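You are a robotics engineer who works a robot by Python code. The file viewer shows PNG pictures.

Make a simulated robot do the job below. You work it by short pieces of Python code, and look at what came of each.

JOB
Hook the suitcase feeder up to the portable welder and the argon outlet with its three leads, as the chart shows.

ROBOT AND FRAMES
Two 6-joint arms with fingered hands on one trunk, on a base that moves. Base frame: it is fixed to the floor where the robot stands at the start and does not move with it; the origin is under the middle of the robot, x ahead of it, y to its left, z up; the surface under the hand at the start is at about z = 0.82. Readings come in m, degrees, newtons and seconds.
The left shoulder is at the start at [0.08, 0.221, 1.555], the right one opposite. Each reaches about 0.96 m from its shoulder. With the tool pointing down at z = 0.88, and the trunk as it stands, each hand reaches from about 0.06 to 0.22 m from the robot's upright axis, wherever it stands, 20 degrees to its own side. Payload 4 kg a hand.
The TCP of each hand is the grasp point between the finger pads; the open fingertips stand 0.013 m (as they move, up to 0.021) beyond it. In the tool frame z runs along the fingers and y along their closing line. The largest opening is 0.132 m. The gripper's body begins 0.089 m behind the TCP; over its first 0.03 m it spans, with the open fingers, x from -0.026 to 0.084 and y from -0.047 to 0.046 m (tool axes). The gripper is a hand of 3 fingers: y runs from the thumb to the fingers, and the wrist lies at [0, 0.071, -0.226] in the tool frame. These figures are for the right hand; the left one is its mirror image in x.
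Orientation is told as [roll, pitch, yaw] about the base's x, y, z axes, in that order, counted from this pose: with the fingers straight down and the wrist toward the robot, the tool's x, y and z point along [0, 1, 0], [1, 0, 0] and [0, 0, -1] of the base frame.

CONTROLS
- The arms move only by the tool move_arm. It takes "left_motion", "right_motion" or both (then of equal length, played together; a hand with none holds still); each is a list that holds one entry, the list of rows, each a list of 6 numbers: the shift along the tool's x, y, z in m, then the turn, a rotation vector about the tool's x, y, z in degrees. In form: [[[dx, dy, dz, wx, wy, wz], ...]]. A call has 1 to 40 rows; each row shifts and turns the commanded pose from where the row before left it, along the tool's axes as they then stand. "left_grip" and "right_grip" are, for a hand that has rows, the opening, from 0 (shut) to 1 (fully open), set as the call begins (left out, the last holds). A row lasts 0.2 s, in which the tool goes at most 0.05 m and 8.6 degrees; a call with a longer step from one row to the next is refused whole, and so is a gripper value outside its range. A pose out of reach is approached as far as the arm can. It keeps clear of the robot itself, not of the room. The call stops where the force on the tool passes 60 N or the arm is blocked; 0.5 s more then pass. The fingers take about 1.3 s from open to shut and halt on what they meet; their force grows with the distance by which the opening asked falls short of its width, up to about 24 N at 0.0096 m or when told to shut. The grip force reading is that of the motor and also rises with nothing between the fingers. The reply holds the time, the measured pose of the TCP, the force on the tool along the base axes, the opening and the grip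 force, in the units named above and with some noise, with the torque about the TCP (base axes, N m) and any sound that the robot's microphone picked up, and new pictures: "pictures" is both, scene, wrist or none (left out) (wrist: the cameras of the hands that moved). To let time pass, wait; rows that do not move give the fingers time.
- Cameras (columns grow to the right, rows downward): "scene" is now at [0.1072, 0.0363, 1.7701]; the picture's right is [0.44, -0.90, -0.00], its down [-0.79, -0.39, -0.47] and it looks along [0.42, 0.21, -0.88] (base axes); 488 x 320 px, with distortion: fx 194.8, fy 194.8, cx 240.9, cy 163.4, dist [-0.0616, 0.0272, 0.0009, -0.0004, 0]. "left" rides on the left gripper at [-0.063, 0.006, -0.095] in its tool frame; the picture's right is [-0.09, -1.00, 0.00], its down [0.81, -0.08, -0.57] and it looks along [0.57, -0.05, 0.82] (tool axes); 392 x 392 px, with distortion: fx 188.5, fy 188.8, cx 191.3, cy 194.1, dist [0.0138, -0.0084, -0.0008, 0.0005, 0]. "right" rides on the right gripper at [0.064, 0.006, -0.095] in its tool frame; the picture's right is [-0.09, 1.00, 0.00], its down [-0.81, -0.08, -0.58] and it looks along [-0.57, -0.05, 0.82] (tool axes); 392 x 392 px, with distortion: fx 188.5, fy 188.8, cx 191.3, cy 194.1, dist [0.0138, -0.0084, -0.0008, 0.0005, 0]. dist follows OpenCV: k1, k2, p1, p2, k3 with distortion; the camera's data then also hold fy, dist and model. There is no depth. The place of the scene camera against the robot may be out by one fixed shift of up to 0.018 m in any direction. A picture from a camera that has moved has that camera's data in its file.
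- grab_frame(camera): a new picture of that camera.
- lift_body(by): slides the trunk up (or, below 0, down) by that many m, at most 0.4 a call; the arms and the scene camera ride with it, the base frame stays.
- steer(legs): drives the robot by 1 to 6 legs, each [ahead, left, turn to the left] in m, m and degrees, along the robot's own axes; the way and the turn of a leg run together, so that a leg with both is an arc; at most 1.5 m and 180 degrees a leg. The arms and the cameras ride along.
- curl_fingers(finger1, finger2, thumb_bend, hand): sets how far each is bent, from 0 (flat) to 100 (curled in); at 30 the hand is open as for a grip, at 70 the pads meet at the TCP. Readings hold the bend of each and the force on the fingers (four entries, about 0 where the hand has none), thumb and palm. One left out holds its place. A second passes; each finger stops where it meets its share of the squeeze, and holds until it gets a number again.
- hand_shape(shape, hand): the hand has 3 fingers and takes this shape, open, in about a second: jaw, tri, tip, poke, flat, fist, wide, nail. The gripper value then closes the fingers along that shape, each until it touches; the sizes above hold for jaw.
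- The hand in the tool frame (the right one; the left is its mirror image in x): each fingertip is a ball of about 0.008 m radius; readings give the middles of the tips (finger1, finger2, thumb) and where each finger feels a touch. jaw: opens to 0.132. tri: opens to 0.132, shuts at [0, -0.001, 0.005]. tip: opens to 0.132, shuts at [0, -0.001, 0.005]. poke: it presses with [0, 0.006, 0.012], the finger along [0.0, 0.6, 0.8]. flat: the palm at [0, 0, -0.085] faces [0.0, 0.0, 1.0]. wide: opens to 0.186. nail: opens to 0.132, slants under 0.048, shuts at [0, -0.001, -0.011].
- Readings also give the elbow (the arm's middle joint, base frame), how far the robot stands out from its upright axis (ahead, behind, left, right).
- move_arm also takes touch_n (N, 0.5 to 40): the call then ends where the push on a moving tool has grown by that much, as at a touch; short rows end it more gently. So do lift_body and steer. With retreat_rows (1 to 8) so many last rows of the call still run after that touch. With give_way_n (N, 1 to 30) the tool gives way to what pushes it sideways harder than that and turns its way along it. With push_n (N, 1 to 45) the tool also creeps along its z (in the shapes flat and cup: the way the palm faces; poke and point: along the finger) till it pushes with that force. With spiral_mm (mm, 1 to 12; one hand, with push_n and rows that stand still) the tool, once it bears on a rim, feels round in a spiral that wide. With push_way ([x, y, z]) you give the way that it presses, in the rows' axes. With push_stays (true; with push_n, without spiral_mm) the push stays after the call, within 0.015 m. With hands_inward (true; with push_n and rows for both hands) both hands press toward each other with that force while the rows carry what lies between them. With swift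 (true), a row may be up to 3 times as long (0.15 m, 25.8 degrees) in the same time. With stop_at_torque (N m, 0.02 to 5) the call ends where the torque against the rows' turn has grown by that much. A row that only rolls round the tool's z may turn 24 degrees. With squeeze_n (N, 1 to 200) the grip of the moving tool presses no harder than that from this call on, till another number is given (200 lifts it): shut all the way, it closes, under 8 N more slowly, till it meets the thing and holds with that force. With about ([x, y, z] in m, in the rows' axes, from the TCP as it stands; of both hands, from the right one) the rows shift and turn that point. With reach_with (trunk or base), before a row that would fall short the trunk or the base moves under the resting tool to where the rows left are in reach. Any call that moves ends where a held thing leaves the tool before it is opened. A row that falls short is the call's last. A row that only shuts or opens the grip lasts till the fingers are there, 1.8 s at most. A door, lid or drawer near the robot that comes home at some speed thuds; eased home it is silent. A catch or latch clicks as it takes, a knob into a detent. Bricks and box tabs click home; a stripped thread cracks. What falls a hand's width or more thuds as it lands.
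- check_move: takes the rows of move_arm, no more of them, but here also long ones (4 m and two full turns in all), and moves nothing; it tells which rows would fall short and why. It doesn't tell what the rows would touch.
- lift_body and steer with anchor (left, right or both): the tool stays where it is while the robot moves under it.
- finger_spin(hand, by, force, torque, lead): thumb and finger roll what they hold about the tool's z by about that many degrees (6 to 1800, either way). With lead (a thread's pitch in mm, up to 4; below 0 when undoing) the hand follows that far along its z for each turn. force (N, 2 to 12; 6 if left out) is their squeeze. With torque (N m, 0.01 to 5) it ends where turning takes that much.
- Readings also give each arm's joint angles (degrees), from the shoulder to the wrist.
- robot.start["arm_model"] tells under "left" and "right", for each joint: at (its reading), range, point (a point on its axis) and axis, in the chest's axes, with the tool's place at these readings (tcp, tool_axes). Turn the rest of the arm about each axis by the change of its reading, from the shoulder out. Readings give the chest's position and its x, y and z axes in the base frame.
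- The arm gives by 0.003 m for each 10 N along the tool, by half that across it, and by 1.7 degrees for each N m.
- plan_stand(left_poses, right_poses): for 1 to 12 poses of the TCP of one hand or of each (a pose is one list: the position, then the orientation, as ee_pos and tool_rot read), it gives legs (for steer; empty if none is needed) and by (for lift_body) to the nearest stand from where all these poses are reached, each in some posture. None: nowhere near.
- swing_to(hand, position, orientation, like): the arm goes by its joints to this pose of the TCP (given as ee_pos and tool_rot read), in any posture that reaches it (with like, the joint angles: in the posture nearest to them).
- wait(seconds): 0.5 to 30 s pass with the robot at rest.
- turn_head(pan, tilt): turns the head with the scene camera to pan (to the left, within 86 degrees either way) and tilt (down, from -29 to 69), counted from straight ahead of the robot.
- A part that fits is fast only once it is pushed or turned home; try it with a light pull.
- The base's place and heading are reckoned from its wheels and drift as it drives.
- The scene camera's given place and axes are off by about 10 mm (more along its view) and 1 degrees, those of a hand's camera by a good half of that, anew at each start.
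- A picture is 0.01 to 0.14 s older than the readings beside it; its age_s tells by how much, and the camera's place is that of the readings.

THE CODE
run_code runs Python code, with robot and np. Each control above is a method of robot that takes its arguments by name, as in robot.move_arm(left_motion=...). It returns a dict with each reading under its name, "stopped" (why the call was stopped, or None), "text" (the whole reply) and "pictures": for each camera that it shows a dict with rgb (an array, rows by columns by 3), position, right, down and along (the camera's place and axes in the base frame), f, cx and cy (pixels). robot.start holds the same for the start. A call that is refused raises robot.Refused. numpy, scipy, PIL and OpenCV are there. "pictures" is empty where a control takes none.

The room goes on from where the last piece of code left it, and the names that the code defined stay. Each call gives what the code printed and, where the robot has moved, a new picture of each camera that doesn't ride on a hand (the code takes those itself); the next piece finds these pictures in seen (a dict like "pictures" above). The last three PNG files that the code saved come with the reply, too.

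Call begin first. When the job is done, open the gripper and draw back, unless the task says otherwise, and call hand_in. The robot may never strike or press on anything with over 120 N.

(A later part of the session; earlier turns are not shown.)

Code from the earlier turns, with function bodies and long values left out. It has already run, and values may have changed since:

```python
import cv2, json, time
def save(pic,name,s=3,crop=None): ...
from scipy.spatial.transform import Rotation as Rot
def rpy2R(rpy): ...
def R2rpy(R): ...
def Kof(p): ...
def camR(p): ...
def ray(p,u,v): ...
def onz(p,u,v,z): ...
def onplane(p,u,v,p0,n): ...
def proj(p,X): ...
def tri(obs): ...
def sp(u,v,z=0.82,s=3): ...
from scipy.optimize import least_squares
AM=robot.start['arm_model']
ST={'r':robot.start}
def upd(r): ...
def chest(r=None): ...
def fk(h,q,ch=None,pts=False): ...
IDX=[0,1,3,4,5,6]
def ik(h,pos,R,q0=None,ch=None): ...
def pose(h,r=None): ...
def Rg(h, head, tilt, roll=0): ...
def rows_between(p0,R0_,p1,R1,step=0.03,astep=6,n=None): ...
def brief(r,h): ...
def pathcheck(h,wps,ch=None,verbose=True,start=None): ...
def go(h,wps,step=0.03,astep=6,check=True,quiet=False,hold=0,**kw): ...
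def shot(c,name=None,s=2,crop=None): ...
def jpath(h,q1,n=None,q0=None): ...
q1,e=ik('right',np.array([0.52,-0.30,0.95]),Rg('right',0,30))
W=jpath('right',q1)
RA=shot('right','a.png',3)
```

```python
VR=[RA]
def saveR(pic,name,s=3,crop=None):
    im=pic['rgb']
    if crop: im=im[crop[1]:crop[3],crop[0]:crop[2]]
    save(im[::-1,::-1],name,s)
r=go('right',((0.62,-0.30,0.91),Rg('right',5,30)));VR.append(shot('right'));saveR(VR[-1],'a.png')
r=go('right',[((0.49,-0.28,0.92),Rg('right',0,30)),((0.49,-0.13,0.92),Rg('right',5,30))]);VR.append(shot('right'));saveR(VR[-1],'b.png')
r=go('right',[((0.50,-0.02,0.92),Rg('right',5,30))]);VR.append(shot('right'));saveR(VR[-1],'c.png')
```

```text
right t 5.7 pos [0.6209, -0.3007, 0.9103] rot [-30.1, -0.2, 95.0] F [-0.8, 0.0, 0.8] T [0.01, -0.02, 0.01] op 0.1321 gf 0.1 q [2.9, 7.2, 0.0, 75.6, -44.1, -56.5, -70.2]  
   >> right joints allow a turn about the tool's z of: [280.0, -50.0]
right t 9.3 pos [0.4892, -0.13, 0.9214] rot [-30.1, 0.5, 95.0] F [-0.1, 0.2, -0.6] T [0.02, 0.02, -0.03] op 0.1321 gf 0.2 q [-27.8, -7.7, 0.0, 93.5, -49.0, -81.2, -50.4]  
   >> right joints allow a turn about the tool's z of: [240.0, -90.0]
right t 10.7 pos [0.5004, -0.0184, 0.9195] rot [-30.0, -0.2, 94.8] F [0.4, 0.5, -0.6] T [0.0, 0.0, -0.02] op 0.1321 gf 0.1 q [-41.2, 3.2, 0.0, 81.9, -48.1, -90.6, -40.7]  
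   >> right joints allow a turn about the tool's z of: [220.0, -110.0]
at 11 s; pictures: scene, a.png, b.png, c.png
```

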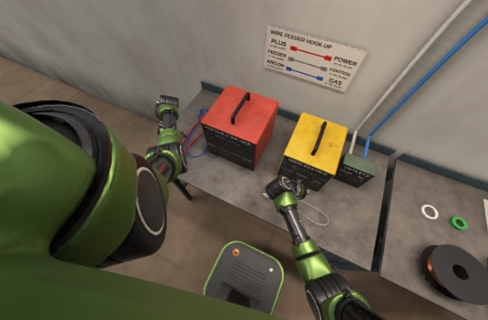

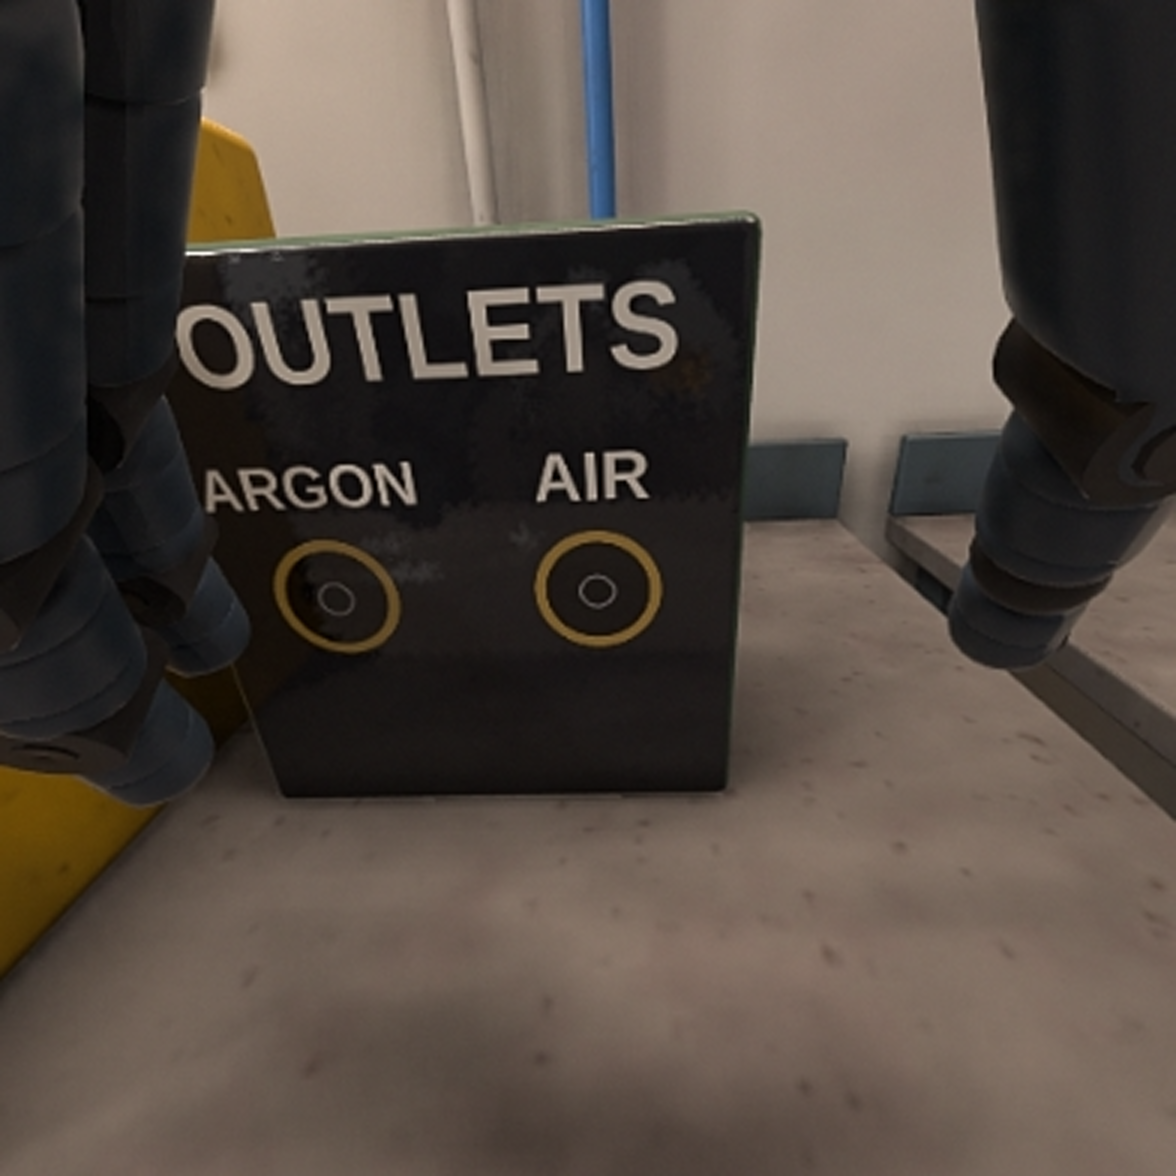

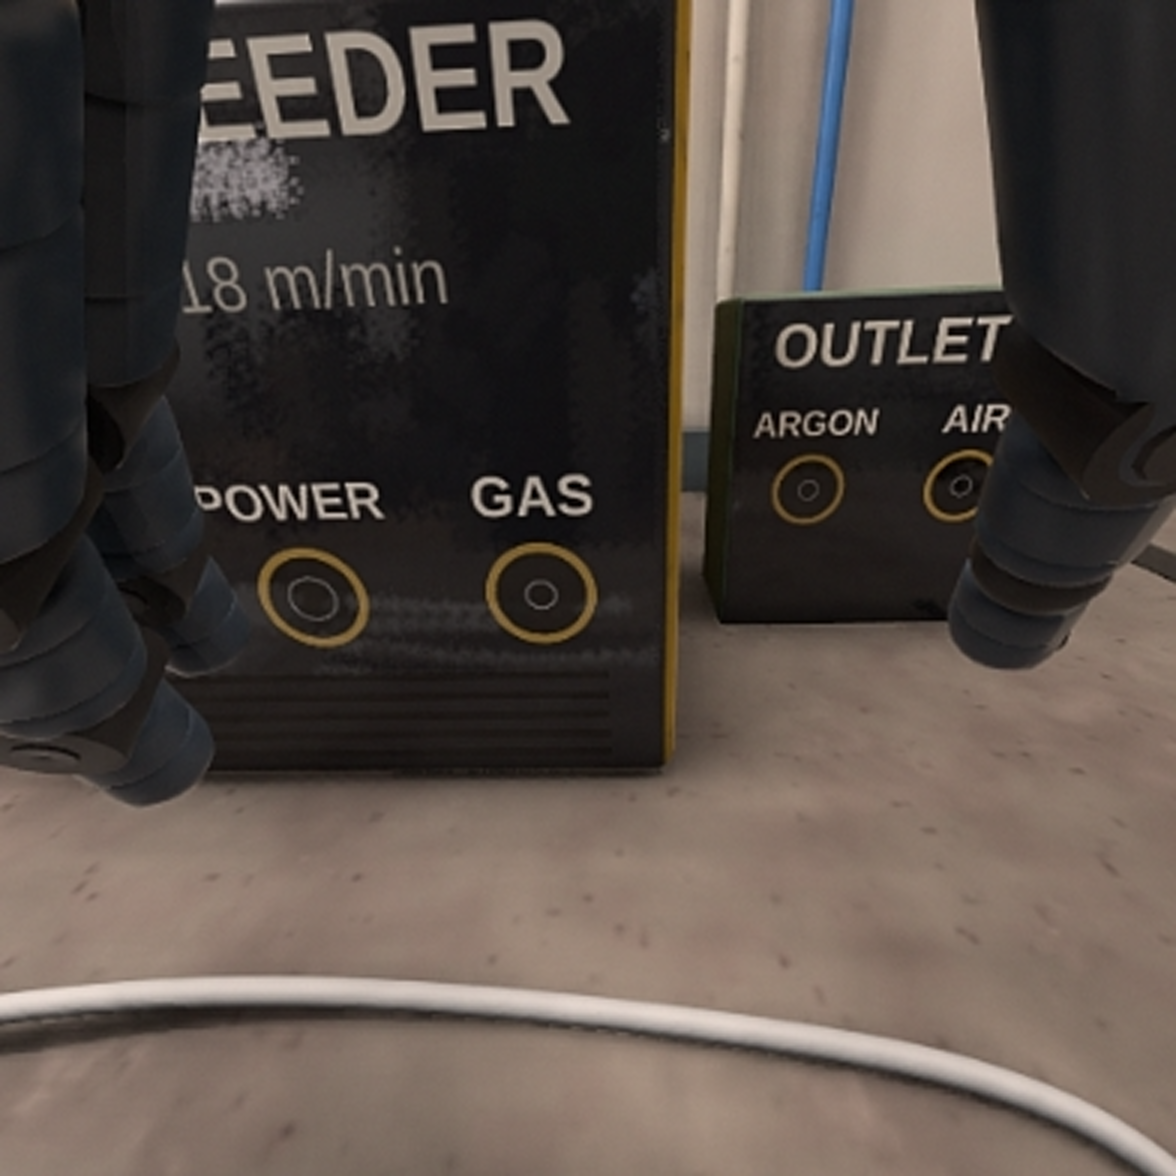

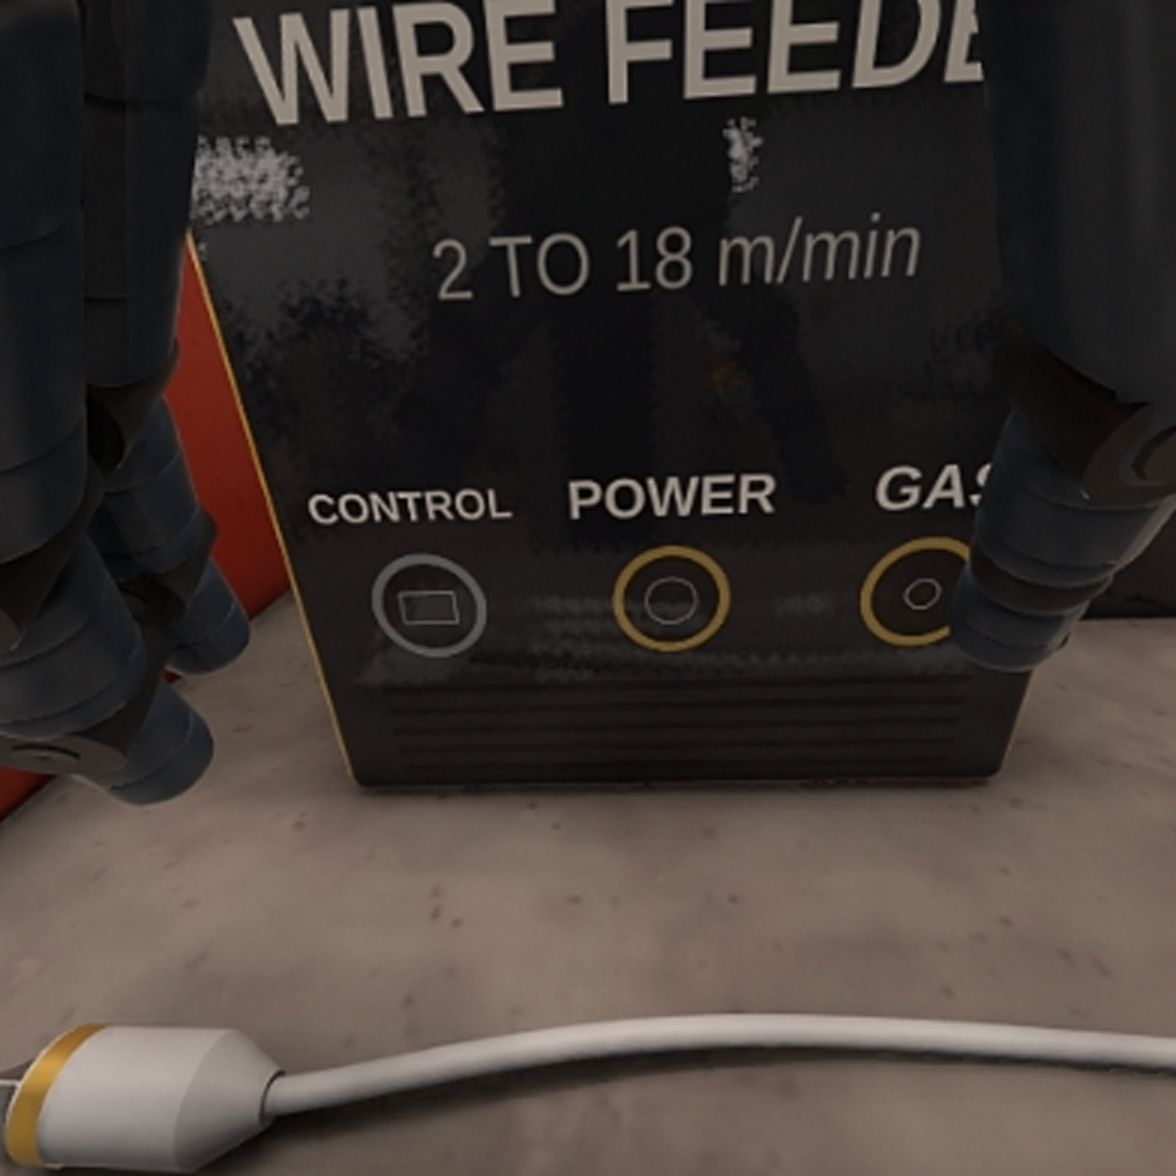

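```python
def unR(u,v,s=3,crop=(0,0,392,392)): return (crop[2]-1-((u+.5)/s-.5), crop[3]-1-((v+.5)/s-.5))
def un(u,v,s=3,crop=(0,0)): return (crop[0]+(u+.5)/s-.5, crop[1]+(v+.5)/s-.5)
SK={}
SK['ARGON'],e=tri([(VR[0],*un(755,587)),(VR[1],*unR(336,599)),(VR[2],*unR(808,490))]);print(SK['ARGON'],e)
SK['AIR'],e=tri([(VR[0],*un(597,598)),(VR[1],*unR(597,591)),(VR[2],*unR(962,486))]);print(SK['AIR'],e)
SK['POWER'],e=tri([(VR[2],*unR(313,599)),(VR[3],*unR(671,601))]);print(SK['POWER'],e)
SK['GAS'],e=tri([(VR[2],*unR(541,594)),(VR[3],*unR(922,594))]);print(SK['GAS'],e)
SK['CONTROL']=onplane(VR[3],*unR(429,608),SK['POWER'],np.array([1.,0,0]));print(SK['CONTROL'])
for uv in[(360,785),(997,775)]:print(onplane(VR[3],*unR(*uv),SK['POWER'],np.array([1.,0,0])))
r=go('right',[((0.47,-0.02,0.92),Rg('right',30,15))]);VR.append(shot('right'));saveR(VR[-1],'a.png')
r=go('right',[((0.47,0.04,0.90),Rg('right',80,10))]);VR.append(shot('right'));saveR(VR[-1],'b.png')
```

```text
[ 0.6565 -0.2273  0.8965] [0.0018, 0.0014, 0.0005]
[ 0.6535 -0.2986  0.8969] [0.0016, 0.0015, 0.0003]
[ 0.548  -0.0381  0.8965] [0.0003, 0.0003]
[ 0.5461 -0.1103  0.8965] [0.0004, 0.0004]
[0.548  0.0341 0.8971]
[0.548  0.0703 0.8296]
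[ 0.548  -0.15    0.8247]
right t 12.1 pos [0.4703, -0.0225, 0.9182] rot [-14.9, -0.1, 120.1] F [0.5, 0.0, 0.0] T [0.04, -0.01, 0.03] op 0.1321 gf 0.1 q [-37.2, 0.0, 0.0, 89.2, -41.9, -82.6, -74.3]  
   >> right joints allow a turn about the tool's z of: [270.0, -80.0]
right t 14.5 pos [0.471, 0.0406, 0.901] rot [-9.9, 0.2, 170.1] F [0.1, 0.4, 0.3] T [0.06, -0.02, -0.02] op 0.1321 gf 0.0 q [-37.0, 2.0, 0.0, 84.7, -27.8, -54.4, -119.6]  
   >> right joints allow a turn about the tool's z of: [310.0, -30.0]
at 14 s; pictures: scene, a.png, b.png
```

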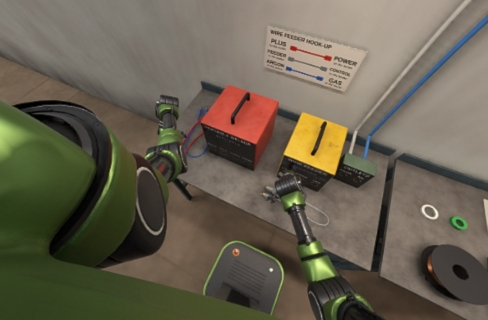

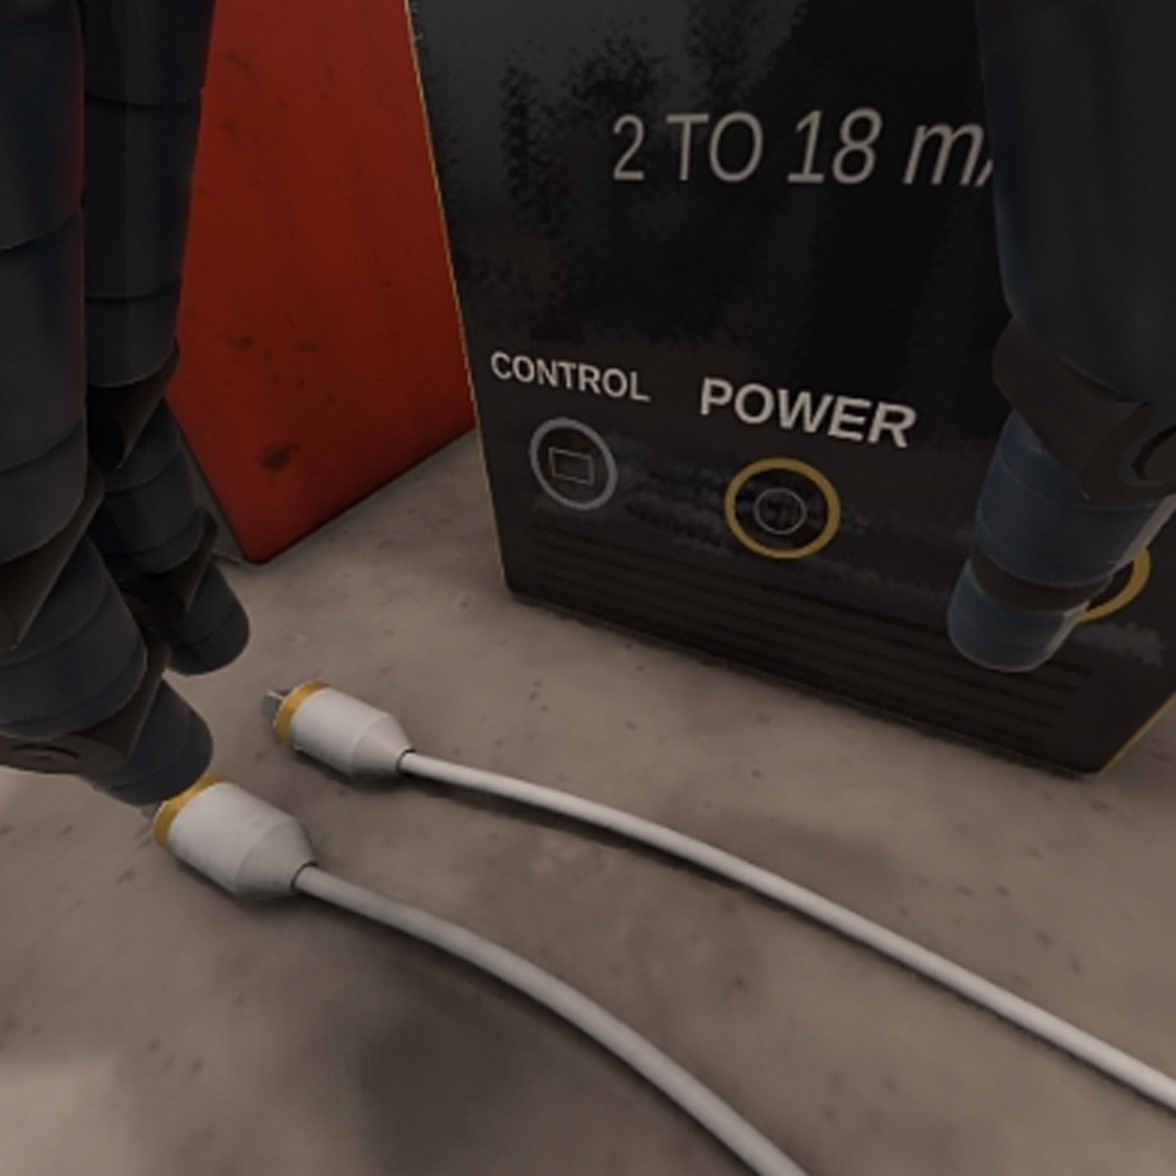

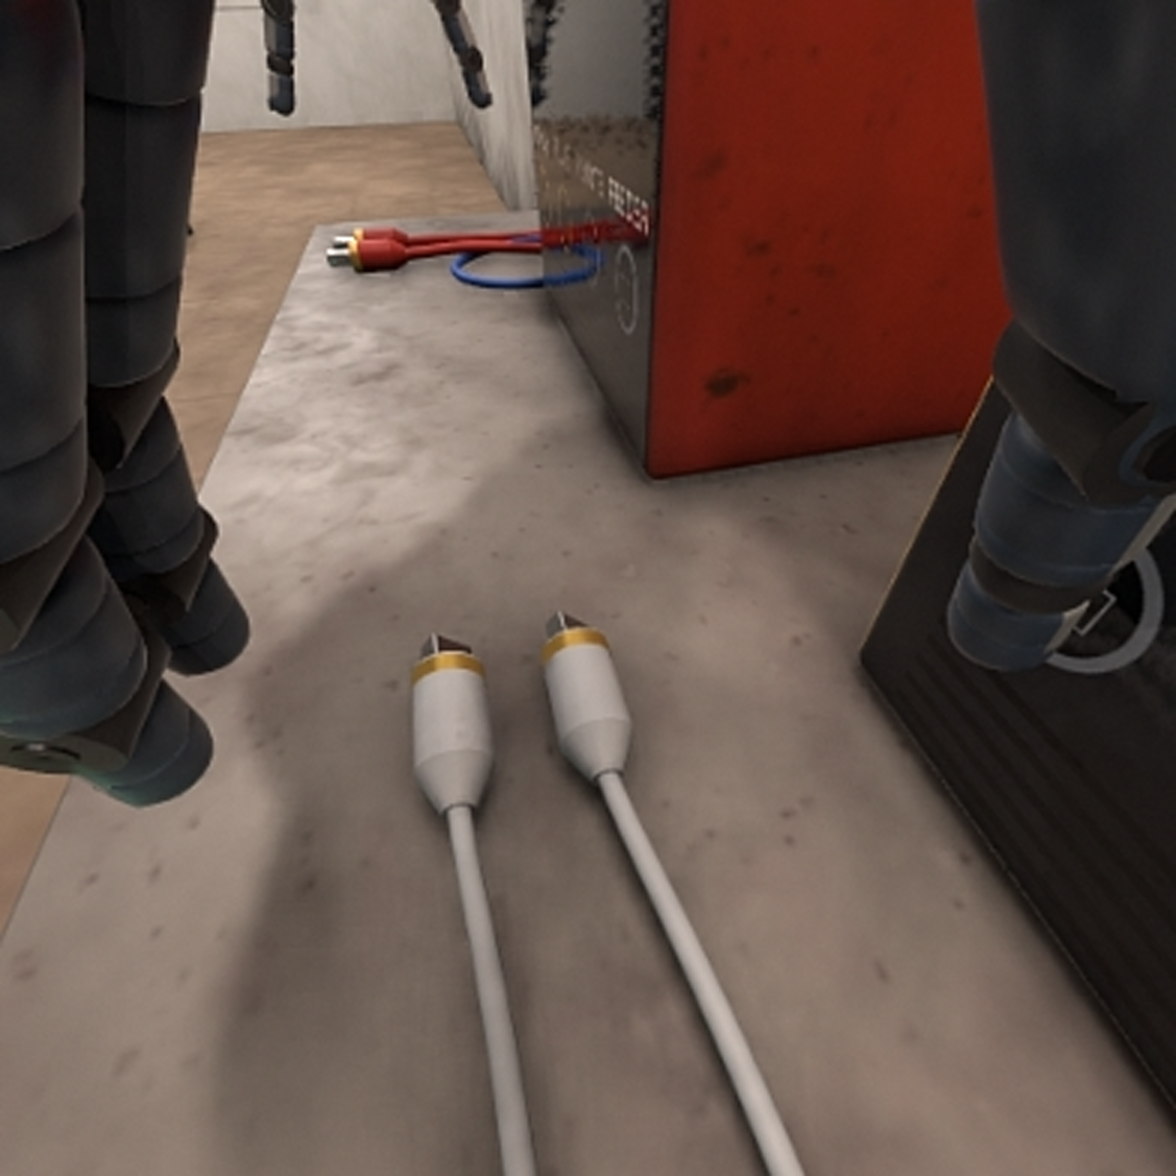

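```python
print(r['text'])
r=go('right',[((0.43,0.04,0.91),None)]);VR.append(shot('right'))
r=go('right',[((0.41,0.13,0.89),Rg('right',80,-10))]);VR.append(shot('right'));saveR(VR[-1],'a.png')
```

```text
time: 14.5
left_ee_pos: [0.4426, 0.5928, 0.9428]
left_tool_rot: [-0.2, 0.1, 0.0]
left_contact_force: [0.4, 0.5, -0.4]
left_ft_torque: [0.0, 0.02, 0.0]
left_opening: 0.132
left_grasp_force: 0.0
left_shape: jaw
left_bend: [30.0, 30.0, 30.0]
left_finger forces: [0.1, 0.0, 0.0, 0.0, 0.1, 0.0]
left_fingertips: [[-0.0121, 0.0742, 0.005], [0.0121, 0.0735, 0.0044], [0.0001, -0.0751, 0.0041]]
left_joint angles: [40.8, 33.3, 0.0, 47.5, -26.7, -110.9, -43.6]
left_elbow: [0.2589, 0.3778, 1.2633]
right_ee_pos: [0.471, 0.0406, 0.901]
right_tool_rot: [-9.9, 0.2, 170.1]
right_contact_force: [0.1, 0.4, 0.3]
right_ft_torque: [0.06, -0.02, -0.02]
right_opening: 0.1321
right_grasp_force: 0.0
right_shape: jaw
right_bend: [30.0, 30.0, 30.0]
right_finger forces: [0.0, 0.0, 0.0, 0.0, 0.1, 0.0]
right_fingertips: [[0.0119, 0.0744, 0.0054], [-0.0125, 0.0734, 0.0048], [-0.0001, -0.0753, 0.0036]]
right_joint angles: [-37.0, 2.0, 0.0, 84.7, -27.8, -54.4, -119.6]
right_elbow: [0.1233, -0.1933, 1.1822]
right joints allow a turn about the tool's z of: [310.0, -30.0]
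trunk travel left (down, up): [-0.808, 0.032]
robot x, y, heading: [-0.0003, 0.002, -0.0]
stands out: [0.58, 0.29, 0.649, 0.319]
chest position: [0.0032, 0.0028, 1.5539]
chest axes: [[1.0, 0.0, -0.0022], [0.0, 1.0, -0.0015], [0.0022, 0.0015, 1.0]]
head pan, tilt: [26.2, 61.9]
right t 15.5 pos [0.4282, 0.0408, 0.9095] rot [-10.0, 0.3, 170.0] F [-0.3, 0.6, 0.6] T [0.02, 0.01, 0.01] op 0.1321 gf 0.0 q [-41.0, -3.3, 0.0, 92.1, -29.4, -58.2, -116.4]  
   >> right joints allow a turn about the tool's z of: [100.0, -30.0]
right t 16.9 pos [0.4117, 0.1285, 0.8905] rot [9.9, -0.5, 169.9] F [0.3, -0.1, 0.5] T [-0.04, 0.0, -0.03] op 0.1321 gf 0.1 q [-56.1, 17.6, 0.0, 62.7, -41.3, -74.6, -108.1]  
   >> right joints allow a turn about the tool's z of: [70.0, -50.0]
at 17 s; pictures: scene, a.png
```

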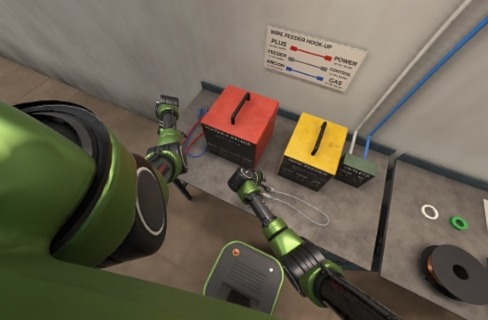

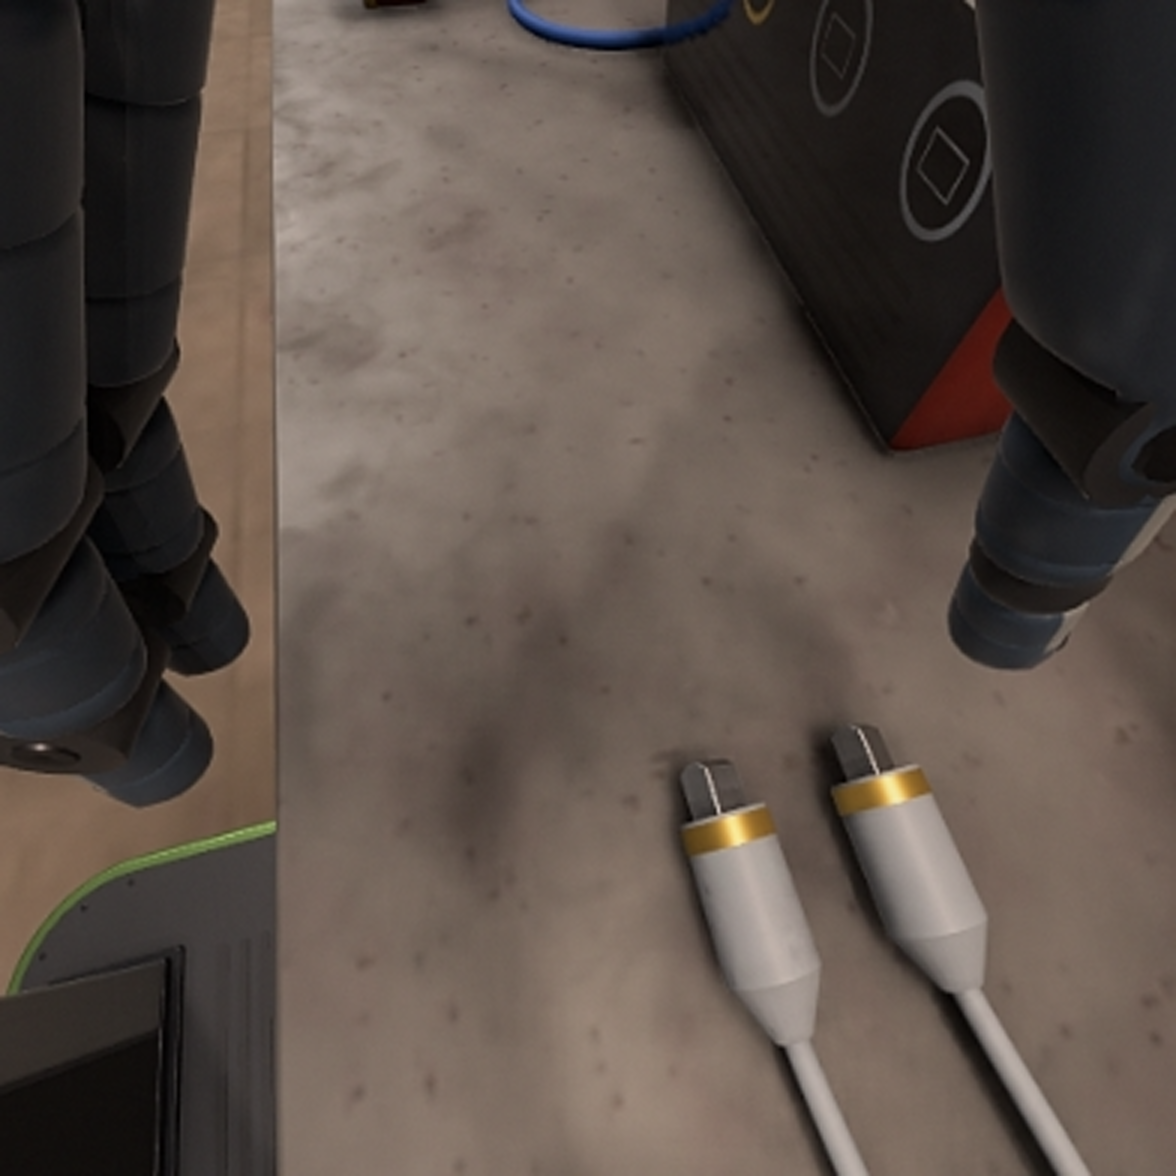

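```python
BOX={'feeder':[0.547,0.85,-0.152,0.073,0.8,1.06],'welder':[0.512,0.83,0.18,0.475,0.8,1.09],'outlet':[0.654,0.74,-0.335,-0.19,0.8,0.99],'table':[0.31,1.0,-1.5,0.78,0.0,0.822],'wall':[0.93,2,-2,2,0,3]}
def handpts(h,op):
    w=op/2+0.017; wm=max(w,0.05)
    P=[(x,y,0.013) for x in(-0.02,0.02) for y in(-w+0.008,w-0.008)]+[(x,y,0.0) for x in(-0.021,0.021) for y in(-w,w)]+[(x,y,z) for x in(-0.028,0.028) for y in(-wm,wm) for z in(-0.04,-0.09)]
    P+=[(x,y,z) for x in(-0.028,0.084) for y in(-0.047,0.047) for z in(-0.085,-0.14)]
    P=np.array(P)
    if h=='left':P[:,0]*=-1
    return P
def boxd(P,b):
    lo=np.array(b[0::2]);hi=np.array(b[1::2]);d=np.maximum(lo-P,P-hi)
    return np.where((d<0).all(-1),d.max(-1),np.linalg.norm(np.maximum(d,0),axis=-1))
def clearance(h,q,op,ch=None):
    p,R,J=fk(h,q,ch,True);P=p+handpts(h,op)@R.T
    arm=np.array([J[3]+(J[5]-J[3])*t for t in np.linspace(0,1,6)]+[J[6]])
    return {k:min(boxd(P,b).min(),boxd(arm,b).min()-0.058) for k,b in BOX.items()}
def pathcheck(h,wps,ch=None,verbose=True,start=None,op=None):
    p,R=pose(h) if start is None else start[:2]; q=np.array(ST['r'][h+'_joint angles']) if start is None else start[2]; worst=0;rg=np.array(AM[h]['range']);mm=999
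    op=ST['r'][h+'_opening'] if op is None else op; cl={k:9 for k in BOX}
    for p1,R1 in wps:
        p1=np.array(p1,float);R1=R if R1 is None else R1
        rv=Rot.from_matrix(R.T@R1).as_rotvec();n=max(1,int(np.ceil(max(np.linalg.norm(p1-p)/0.03,np.degrees(np.linalg.norm(rv))/8))))
        for i in range(1,n+1):
            q,e=ik(h,p+(p1-p)*i/n,R@Rot.from_rotvec(rv*i/n).as_matrix(),q,ch);worst=max(worst,e)
            mm=min(mm,np.minimum(q-rg[:,0],rg[:,1]-q)[IDX].min())
            for k,v in clearance(h,q,op,ch).items(): cl[k]=min(cl[k],v)
        p,R=p1,R1
        if verbose: print('  wp',p1,q.round(),'err %.4f margin %.1f'%(worst,mm),{k:round(float(v),3) for k,v in cl.items() if v<0.05})
    ST['cl']=cl;ST['end']=(p,R,q)
    return worst
def go(h,wps,step=0.03,astep=6,check=True,quiet=False,hold=0,mincl=0.008,**kw):
    if isinstance(wps,tuple): wps=[wps]
    if check:
        op=max(ST['r'][h+'_opening'],0.132*kw.get('grip',0))
        w=pathcheck(h,wps,verbose=False,op=op)
        if w>0.002 or min(ST['cl'].values())<mincl:
            pathcheck(h,wps,op=op); raise RuntimeError('path not ok')
    p,R=pose(h);rows=[]
    for p1,R1 in wps:
        p1=np.array(p1,float);R1=R if R1 is None else R1
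        rows+=rows_between(p,R,p1,R1,step,astep);p,R=p1,R1
    rows+=[[0.]*6]*hold
    if 'grip' in kw: kw[h+'_grip']=kw.pop('grip')
    while rows:
        r=upd(robot.move_arm(**{h+'_motion':[rows[:40]]},**kw));rows=rows[40:]
        if r['stopped'] or 'out of reach' in r['text']: quiet=False;break
    if not quiet: brief(r,h)
    return r
def brief(r,h):
    print(h,'t',r['time'],'pos',r[h+'_ee_pos'],'rot',r[h+'_tool_rot'],'F',r[h+'_contact_force'],'T',r[h+'_ft_torque'],'op',r[h+'_opening'],'gf',r[h+'_grasp_force'],'ff',r[h+'_finger forces'],'q',[round(v) for v in r[h+'_joint angles']],'STOP' if r['stopped'] else '',r['stopped'] or '')
    known=('time','left_','right_','trunk travel','robot x','stands out','chest ','head pan','right joints allow','left joints allow')
    for l in r['text'].split('\n'):
        if l.strip() and not l.startswith(known): print('   >>',l)
rr=robot.grab_frame(camera='right');print(rr.keys());print(rr['text'])
for i in range(4):
    p=robot.grab_frame(camera='right')['pictures']['right'];print(p['position'],p['along'],p['age_s'])
p_,R_=pose('right');print((p['position']-p_)@R_, camR(p).T@R_)
```

```text
dict_keys(['stopped', 'text', 'taken', 'pictures'])
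taken
[0.3979 0.0837 0.9943] [ 0.1187  0.4089 -0.9048] 0.109
[0.3979 0.0837 0.9943] [ 0.1187  0.4089 -0.9048] 0.109
[0.3979 0.0837 0.9943] [ 0.1187  0.4089 -0.9048] 0.109
[0.3979 0.0837 0.9943] [ 0.1187  0.4089 -0.9048] 0.109
[ 0.0637  0.0066 -0.0942] [[-0.0927  0.9957 -0.0003]
 [-0.8145 -0.076  -0.5751]
 [-0.5726 -0.053   0.8181]]
at 17 s; pictures: none, as the robot has not moved
```

```python
for i in range(6):
    r=upd(robot.wait(seconds=0.5));p=robot.grab_frame(camera='right')['pictures']['right']
    p_,R_=pose('right');pf,Rf=fk('right',r['right_joint angles'])
    print(p_,r['right_tool_rot'],p['position'],(p['position']-p_)@R_,p['along']@R_,pf,R2rpy(Rf).round(2))
```

```text
[0.4107 0.1305 0.8907] [9.9, -0.5, 169.9] [0.399  0.0839 0.9934] [ 0.0649  0.0042 -0.0929] [-0.5739 -0.0537  0.8172] [0.4074 0.1294 0.8922] [  9.81  -0.37 169.98]
[0.4106 0.1303 0.8907] [9.9, -0.5, 169.9] [0.3989 0.0837 0.9933] [ 0.0649  0.0042 -0.0928] [-0.574  -0.0537  0.8172] [0.4074 0.1292 0.8923] [  9.8   -0.36 169.97]
[0.4106 0.1303 0.8908] [9.8, -0.5, 169.9] [0.3989 0.0836 0.9934] [ 0.0648  0.0042 -0.0929] [-0.5727 -0.0537  0.818 ] [0.4074 0.1292 0.8923] [  9.79  -0.36 169.97]
[0.4106 0.1303 0.8908] [9.8, -0.5, 169.9] [0.3989 0.0836 0.9934] [ 0.0648  0.0042 -0.0929] [-0.5726 -0.0537  0.818 ] [0.4074 0.1292 0.8923] [  9.8   -0.36 169.97]
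[0.4106 0.1303 0.8908] [9.8, -0.5, 169.9] [0.3989 0.0836 0.9934] [ 0.0648  0.0042 -0.0929] [-0.5726 -0.0537  0.818 ] [0.4074 0.1292 0.8923] [  9.8   -0.36 169.97]
[0.4106 0.1303 0.8908] [9.8, -0.5, 169.9] [0.3989 0.0836 0.9934] [ 0.0648  0.0042 -0.0929] [-0.5726 -0.0537  0.818 ] [0.4074 0.1292 0.8923] [  9.8   -0.36 169.97]
at 20 s; pictures: scene
```

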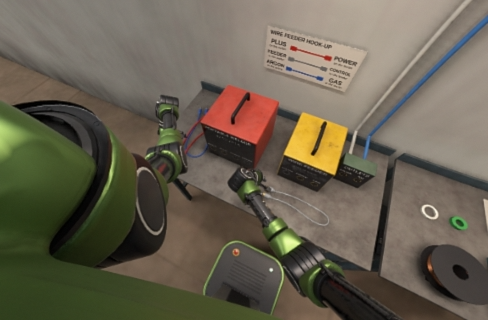

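```python
def view(h,store=None):
    r=upd(robot.wait(seconds=0.5));p=robot.grab_frame(camera=h)['pictures'][h]
    p['tcp'],p['Rt']=pose(h);p['h']=h
    if store is not None: store.append(p)
    return p
CR=[]
r=go('right',[((0.41,0.06,0.93),Rg('right',60,15))],quiet=True)
for pos,hd,tl,rl in [((0.45,-0.09,0.92),35,30,0),((0.46,-0.08,0.93),20,20,25),((0.47,-0.04,0.90),0,45,0),((0.47,-0.04,0.95),0,20,0),((0.47,-0.02,0.92),-5,35,-25),((0.45,-0.02,0.92),-15,45,-35),((0.50,-0.06,0.90),5,35,10)]:
    try:
        r=go('right',(pos,Rg('right',hd,tl,rl)),quiet=True);view('right',CR)
    except RuntimeError as e: print(pos,hd,e)
def mosaic(V,name,n=3,s=1.3,flip=True):
    ims=[(v['rgb'] if isinstance(v,dict) else v) for v in V];ims=[i[::-1,::-1] if flip else i for i in ims]
    while len(ims)%n: ims.append(np.zeros_like(ims[0]))
    save(np.vstack([np.hstack(ims[i:i+n]) for i in range(0,len(ims),n)]),name,s)
mosaic(CR,'a.png')
```

```text
wp [ 0.45 -0.02  0.92] [ -57.   33.    0.   14.  -59. -115.   -4.] err 0.0042 margin 0.0 {'table': 0.033}
(0.45, -0.02, 0.92) -15 path not ok
at 35 s; pictures: scene, a.png
```

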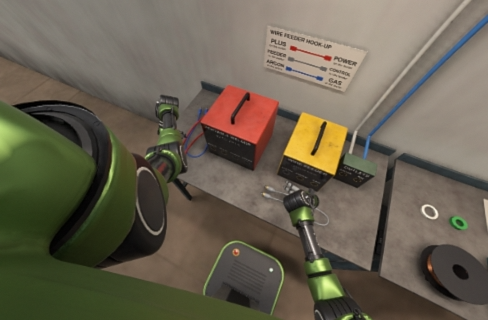

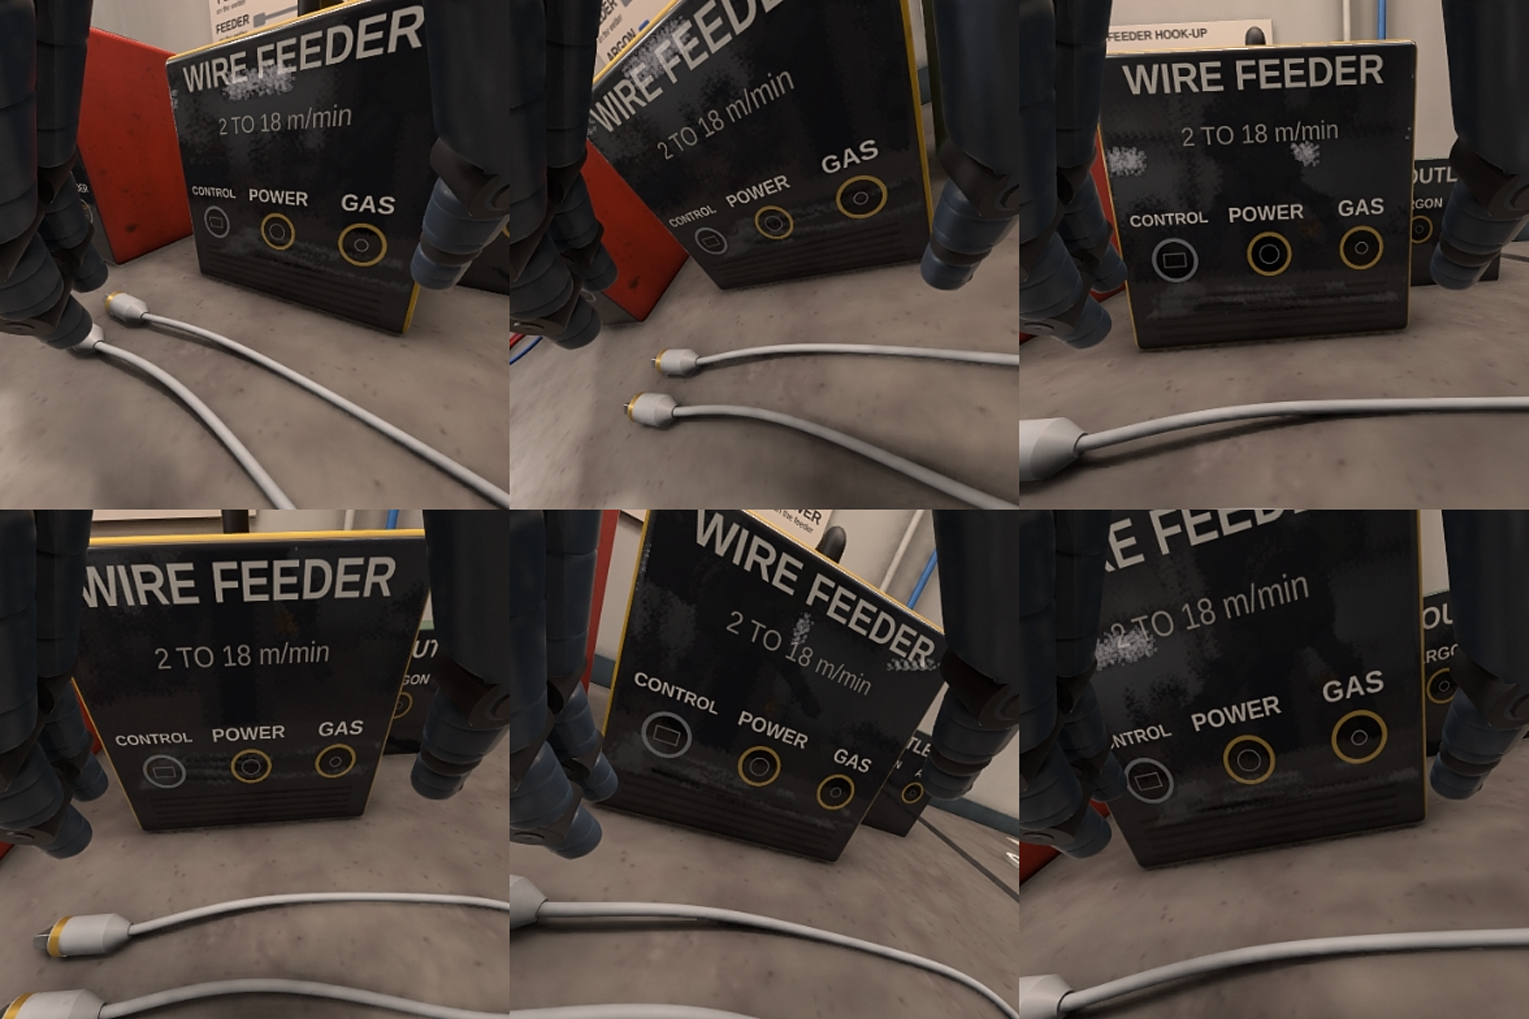

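```python
def fingermask(p):
    m=np.ones((392,392),np.uint8)*255
    return m
def rectify(p,o,eu,ev,nu,nv,res=0.0005):
    uu,vv=np.meshgrid((np.arange(nu)-(nu-1)/2)*res,(np.arange(nv)-(nv-1)/2)*res)
    X=np.array(o)+uu[...,None]*np.array(eu)+vv[...,None]*np.array(ev)
    Xc=(X.reshape(-1,3)-p['position'])@camR(p)
    x=Xc[:,0]/Xc[:,2];y=Xc[:,1]/Xc[:,2];k1,k2,p1,p2,k3=p['dist'];r2=x*x+y*y;f=1+k1*r2+k2*r2*r2
    u=p['f']*(x*f+2*p1*x*y+p2*(r2+2*x*x))+p['cx'];v=p['fy']*(y*f+p1*(r2+2*y*y)+2*p2*x*y)+p['cy']
    bad=(Xc[:,2]<=0)|(r2>2.6);u[bad]=-100
    return cv2.remap(p['rgb'],u.reshape(nv,nu).astype('f4'),v.reshape(nv,nu).astype('f4'),cv2.INTER_CUBIC)
def gray(im): return cv2.GaussianBlur(im.astype('f4').mean(2),(0,0),1.0)
def match(ref,p,o,eu,ev,half=0.022,search=0.012,res=0.0005):
    n=int(2*half/res)|1;m=n+2*int(search/res)
    T=gray(rectify(ref,o,eu,ev,n,n,res));I=gray(rectify(p,o,eu,ev,m,m,res))
    C=cv2.matchTemplate(I,T,cv2.TM_CCOEFF_NORMED);j,i=np.unravel_index(C.argmax(),C.shape)
    if min(i,j)==0 or i==C.shape[1]-1 or j==C.shape[0]-1: return None,0
    di=0.5*(C[j,i-1]-C[j,i+1])/(C[j,i-1]-2*C[j,i]+C[j,i+1]);dj=0.5*(C[j-1,i]-C[j+1,i])/(C[j-1,i]-2*C[j,i]+C[j+1,i])
    X=np.array(o)+(i+di-(m-n)/2)*res*np.array(eu)+(j+dj-(m-n)/2)*res*np.array(ev)
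    return proj(p,X)[0],C[j,i]
EU,EV=np.array([0,-1.,0]),np.array([0,0,-1.])
ALLR=VR+CR
obs=[];P0=[]
def addpt(ref,X,eu,ev,views,thr=0.8,half=0.02,search=0.012):
    o=[]
    for k,v in enumerate(views):
        uv,c=match(ref,v,X,eu,ev,half,search)
        if c>thr: o.append((k,uv))
    if len(o)>=2:
        for k,uv in o: obs.append((len(P0),k,uv))
        P0.append(np.array(X))
    return [k for k,_ in o]
for y in(0.034,-0.038,-0.110):
    for z in(0.897,0.925): print(y,z,addpt(CR[2],(0.548,y,z),EU,EV,ALLR,half=0.02 if z<0.9 else 0.015))
for y in(0.015,-0.02,-0.055,-0.085): print(y,addpt(CR[3],(0.548,y,0.985),EU,EV,ALLR,half=0.016))
for y in(0.03,-0.0,-0.04,-0.08,-0.115): print(y,addpt(CR[3],(0.548,y,1.02),EU,EV,ALLR,half=0.016))
for y in(-0.227,-0.298):
    for z in(0.897,0.925,0.955): print(y,z,addpt(VR[0],(0.655,y,z),EU,EV,ALLR,half=0.018))
man=[[(4,unR(408,763)),(5,unR(608,777)),(7,unR(962,990))],[(4,unR(303,878)),(5,unR(459,808)),(7,unR(793,1042))],[(4,unR(257,563)),(5,unR(653,478)),(7,unR(892,450))]]
for m in man:
    X,e=tri([(ALLR[k],*uv) for k,uv in m]);print(X,e)
    for k,uv in m: obs.append((len(P0),k,np.array(uv)))
    P0.append(X)
def corrected(p,c,d=np.zeros(6)):
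    q=dict(p);R=camR(p);q['position']=np.array(p['position'])+R@c[:3]+d[:3]
    R=Rot.from_rotvec(d[3:]).as_matrix()@R@Rot.from_rotvec(c[3:]).as_matrix();q['right'],q['down'],q['along']=R.T
    return q
def BA(views,obs,P0):
    nV=len(views);nP=len(P0);byv={k:[(i,uv) for i,kk,uv in obs if kk==k] for k in range(nV)}
    def f(x):
        c=x[:6];D=x[6:6+6*nV].reshape(-1,6);P=x[6+6*nV:].reshape(-1,3);res=[c[:3]/0.006,c[3:]/0.012,(D[:,:3]/0.0008).ravel(),(D[:,3:]/0.002).ravel()]
        for k,o in byv.items():
            if o: res.append(((proj(corrected(views[k],c,D[k]),P[[i for i,_ in o]])-np.array([uv for _,uv in o]))/0.3).ravel())
        return np.concatenate(res)
    s=least_squares(f,np.r_[np.zeros(6+6*nV),np.ravel(P0)],loss='soft_l1',f_scale=2,x_scale=0.001,max_nfev=25)
    cov=np.linalg.inv(s.jac.T@s.jac)
    print('mount',s.x[:3]*1000,np.degrees(s.x[3:6]),'sd',np.sqrt(np.diag(cov))[:3]*1000,np.degrees(np.sqrt(np.diag(cov))[3:6]),'rms px',0.3*np.sqrt(np.mean(s.fun[6+6*nV:]**2)))
    return s.x[:6],s.x[6:6+6*nV].reshape(-1,6),s.x[6+6*nV:].reshape(-1,3)
cR,D,P=BA(ALLR,obs,P0);print(D*1000);print(P)
```

```text
0.034 0.897 [3, 4, 9, 10, 11, 12, 13]
0.034 0.925 [3, 4, 9, 10, 11, 12, 13]
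-0.038 0.897 [2, 3, 4, 9, 10, 11, 12, 13]
-0.038 0.925 [2, 3, 4, 9, 10, 11, 12, 13]
-0.11 0.897 [2, 8, 9, 10, 11, 12, 13]
-0.11 0.925 [2, 3, 8, 9, 10, 11, 12, 13]
0.015 [3, 4, 9, 10, 11, 12]
-0.02 [3, 4, 9, 10, 11, 13]
-0.055 [2, 3, 4, 8, 9, 11, 12, 13]
-0.085 [2, 3, 8, 9, 11, 12, 13]
0.03 [3, 9, 10, 11, 12]
-0.0 [3, 9, 10, 11, 12]
-0.04 [9, 10, 11, 12]
-0.08 [2, 8, 10, 11, 12]
-0.115 [2, 8, 10, 11, 12]
-0.227 0.897 [0, 1, 2]
-0.227 0.925 [0, 1, 2]
-0.227 0.955 [0, 1, 2, 10]
-0.298 0.897 [0, 1, 2, 12]
-0.298 0.925 [0, 1, 2]
-0.298 0.955 [0, 1]
[0.4664 0.0374 0.8404] [0.0084, 0.0048, 0.0041]
[0.4264 0.039  0.8409] [0.0079, 0.0047, 0.0036]
[0.5287 0.1823 0.8328] [0.0094, 0.0058, 0.0048]
mount [ 1.7571  3.3124 12.8563] [-0.2282  0.0863 -0.0582] sd [0.9099 1.3958 1.0223] [0.1779 0.1701 0.1376] rms px 0.07308579714528633
[[ 0.1416 -0.0216  0.3788  0.5858 -0.6261  0.0322]
 [-1.1466  1.397   0.0211  0.1648  0.3348  1.233 ]
 [-0.611  -0.3681 -0.1216 -0.0876  0.2746 -0.4726]
 [ 0.1082 -1.1221 -0.2419 -0.6951 -0.1571 -1.1473]
 [ 0.1865  1.4883  0.1698 -0.5577 -0.7294 -1.1889]
 [-2.6356  1.3338  0.4109  1.7407  1.0745  3.0309]
 [ 0.      0.     -0.     -0.     -0.     -0.    ]
 [ 0.255  -0.478  -0.3656 -0.7659  0.4899  0.5163]
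 [-0.888   1.89   -0.492  -1.0792  0.3525  1.7012]
 [-0.1631  0.9449 -0.3134  0.9666 -0.0084  1.2411]
 [ 0.7593 -1.2357  0.5025 -0.859  -0.2457 -1.6871]
 [-0.5569 -1.2142 -0.1623  2.2298  0.2853 -0.8705]
 [ 0.2308 -1.427   1.1209 -0.9374 -0.782  -1.6768]
 [-0.565  -0.8177 -0.0165  0.186   0.051  -0.5663]]
[[ 0.5612  0.0331  0.8994]
 [ 0.5611  0.0332  0.9273]
 [ 0.5597 -0.0385  0.8998]
 [ 0.5597 -0.0384  0.9274]
 [ 0.5582 -0.1089  0.9002]
 [ 0.5582 -0.1089  0.9276]
 [ 0.5603  0.0149  0.9809]
 [ 0.5598 -0.0202  0.981 ]
 [ 0.5591 -0.0551  0.9811]
 [ 0.5586 -0.0847  0.9811]
 [ 0.5607  0.03    1.0161]
 [ 0.5601 -0.0002  1.016 ]
 [ 0.5593 -0.0403  1.016 ]
 [ 0.5584 -0.0799  1.0157]
 [ 0.5577 -0.1142  1.0156]
 [ 0.6685 -0.2259  0.8962]
 [ 0.6681 -0.226   0.9243]
 [ 0.668  -0.2259  0.9542]
 [ 0.6666 -0.2968  0.8971]
 [ 0.6658 -0.2968  0.9249]
 [ 0.6648 -0.2969  0.9545]
 [ 0.4683  0.0472  0.8368]
 [ 0.4294  0.0488  0.8378]
 [ 0.5277  0.1867  0.8316]]
at 35 s; pictures: none, as the robot has not moved
```

```python
print([((v['position']-v['tcp'])@v['Rt']).round(4) for v in CR])
def nominal(h):
    s=1 if h=='right' else -1
    al=np.array([-0.5726*s,-0.0535,0.818]);dn=np.array([-0.8145*s,-0.076,-0.5751]);rt=np.cross(dn,al)
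    U,_,Vt=np.linalg.svd(np.array([rt,dn,al]).T);R=U@Vt
    return np.array([0.0637*s,0.006,-0.095]),R
MNT={'right':cR,'left':np.zeros(6)}
def toolcam(h,p):
    t,R=nominal(h);q=dict(p);q['position']=t;q['right'],q['down'],q['along']=R.T
    return corrected(q,MNT[h])
def drawball(im,cam,X,rad,s,col):
    d=X-cam['position'];d/=np.linalg.norm(d);a=np.cross(d,[0,1,0.1]);a/=np.linalg.norm(a);b=np.cross(d,a)
    pts=proj(cam,[X+rad*(a*np.cos(t)+b*np.sin(t)) for t in np.linspace(0,6.283,40)])
    cv2.polylines(im,[((pts+.5)*s-.5).round().astype(np.int32)],True,col,1,cv2.LINE_AA)
def big(p,s=3,g=1.0): 
    im=cv2.resize(p['rgb'],None,fx=s,fy=s,interpolation=cv2.INTER_CUBIC)
    return (255*(im/255.)**g).astype(np.uint8)
im=big(VR[7],3,0.7)
for X in np.array(ST['r']['right_fingertips']):
    drawball(im,toolcam('right',VR[7]),X,0.008,3,(0,255,0))
    MNT['right']=np.zeros(6);drawball(im,toolcam('right',VR[7]),X,0.008,3,(255,0,0));MNT['right']=cR
save(im[::-1,::-1][450:900],'a.png',1.3)
```

```text
[array([ 0.0615,  0.0052, -0.0946]), array([ 0.0629,  0.0046, -0.0944]), array([ 0.0628,  0.0067, -0.0956]), array([ 0.0632,  0.0052, -0.0943]), array([ 0.0632,  0.0052, -0.0951]), array([ 0.0617,  0.0052, -0.0941])]
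at 35 s; pictures: a.png
```

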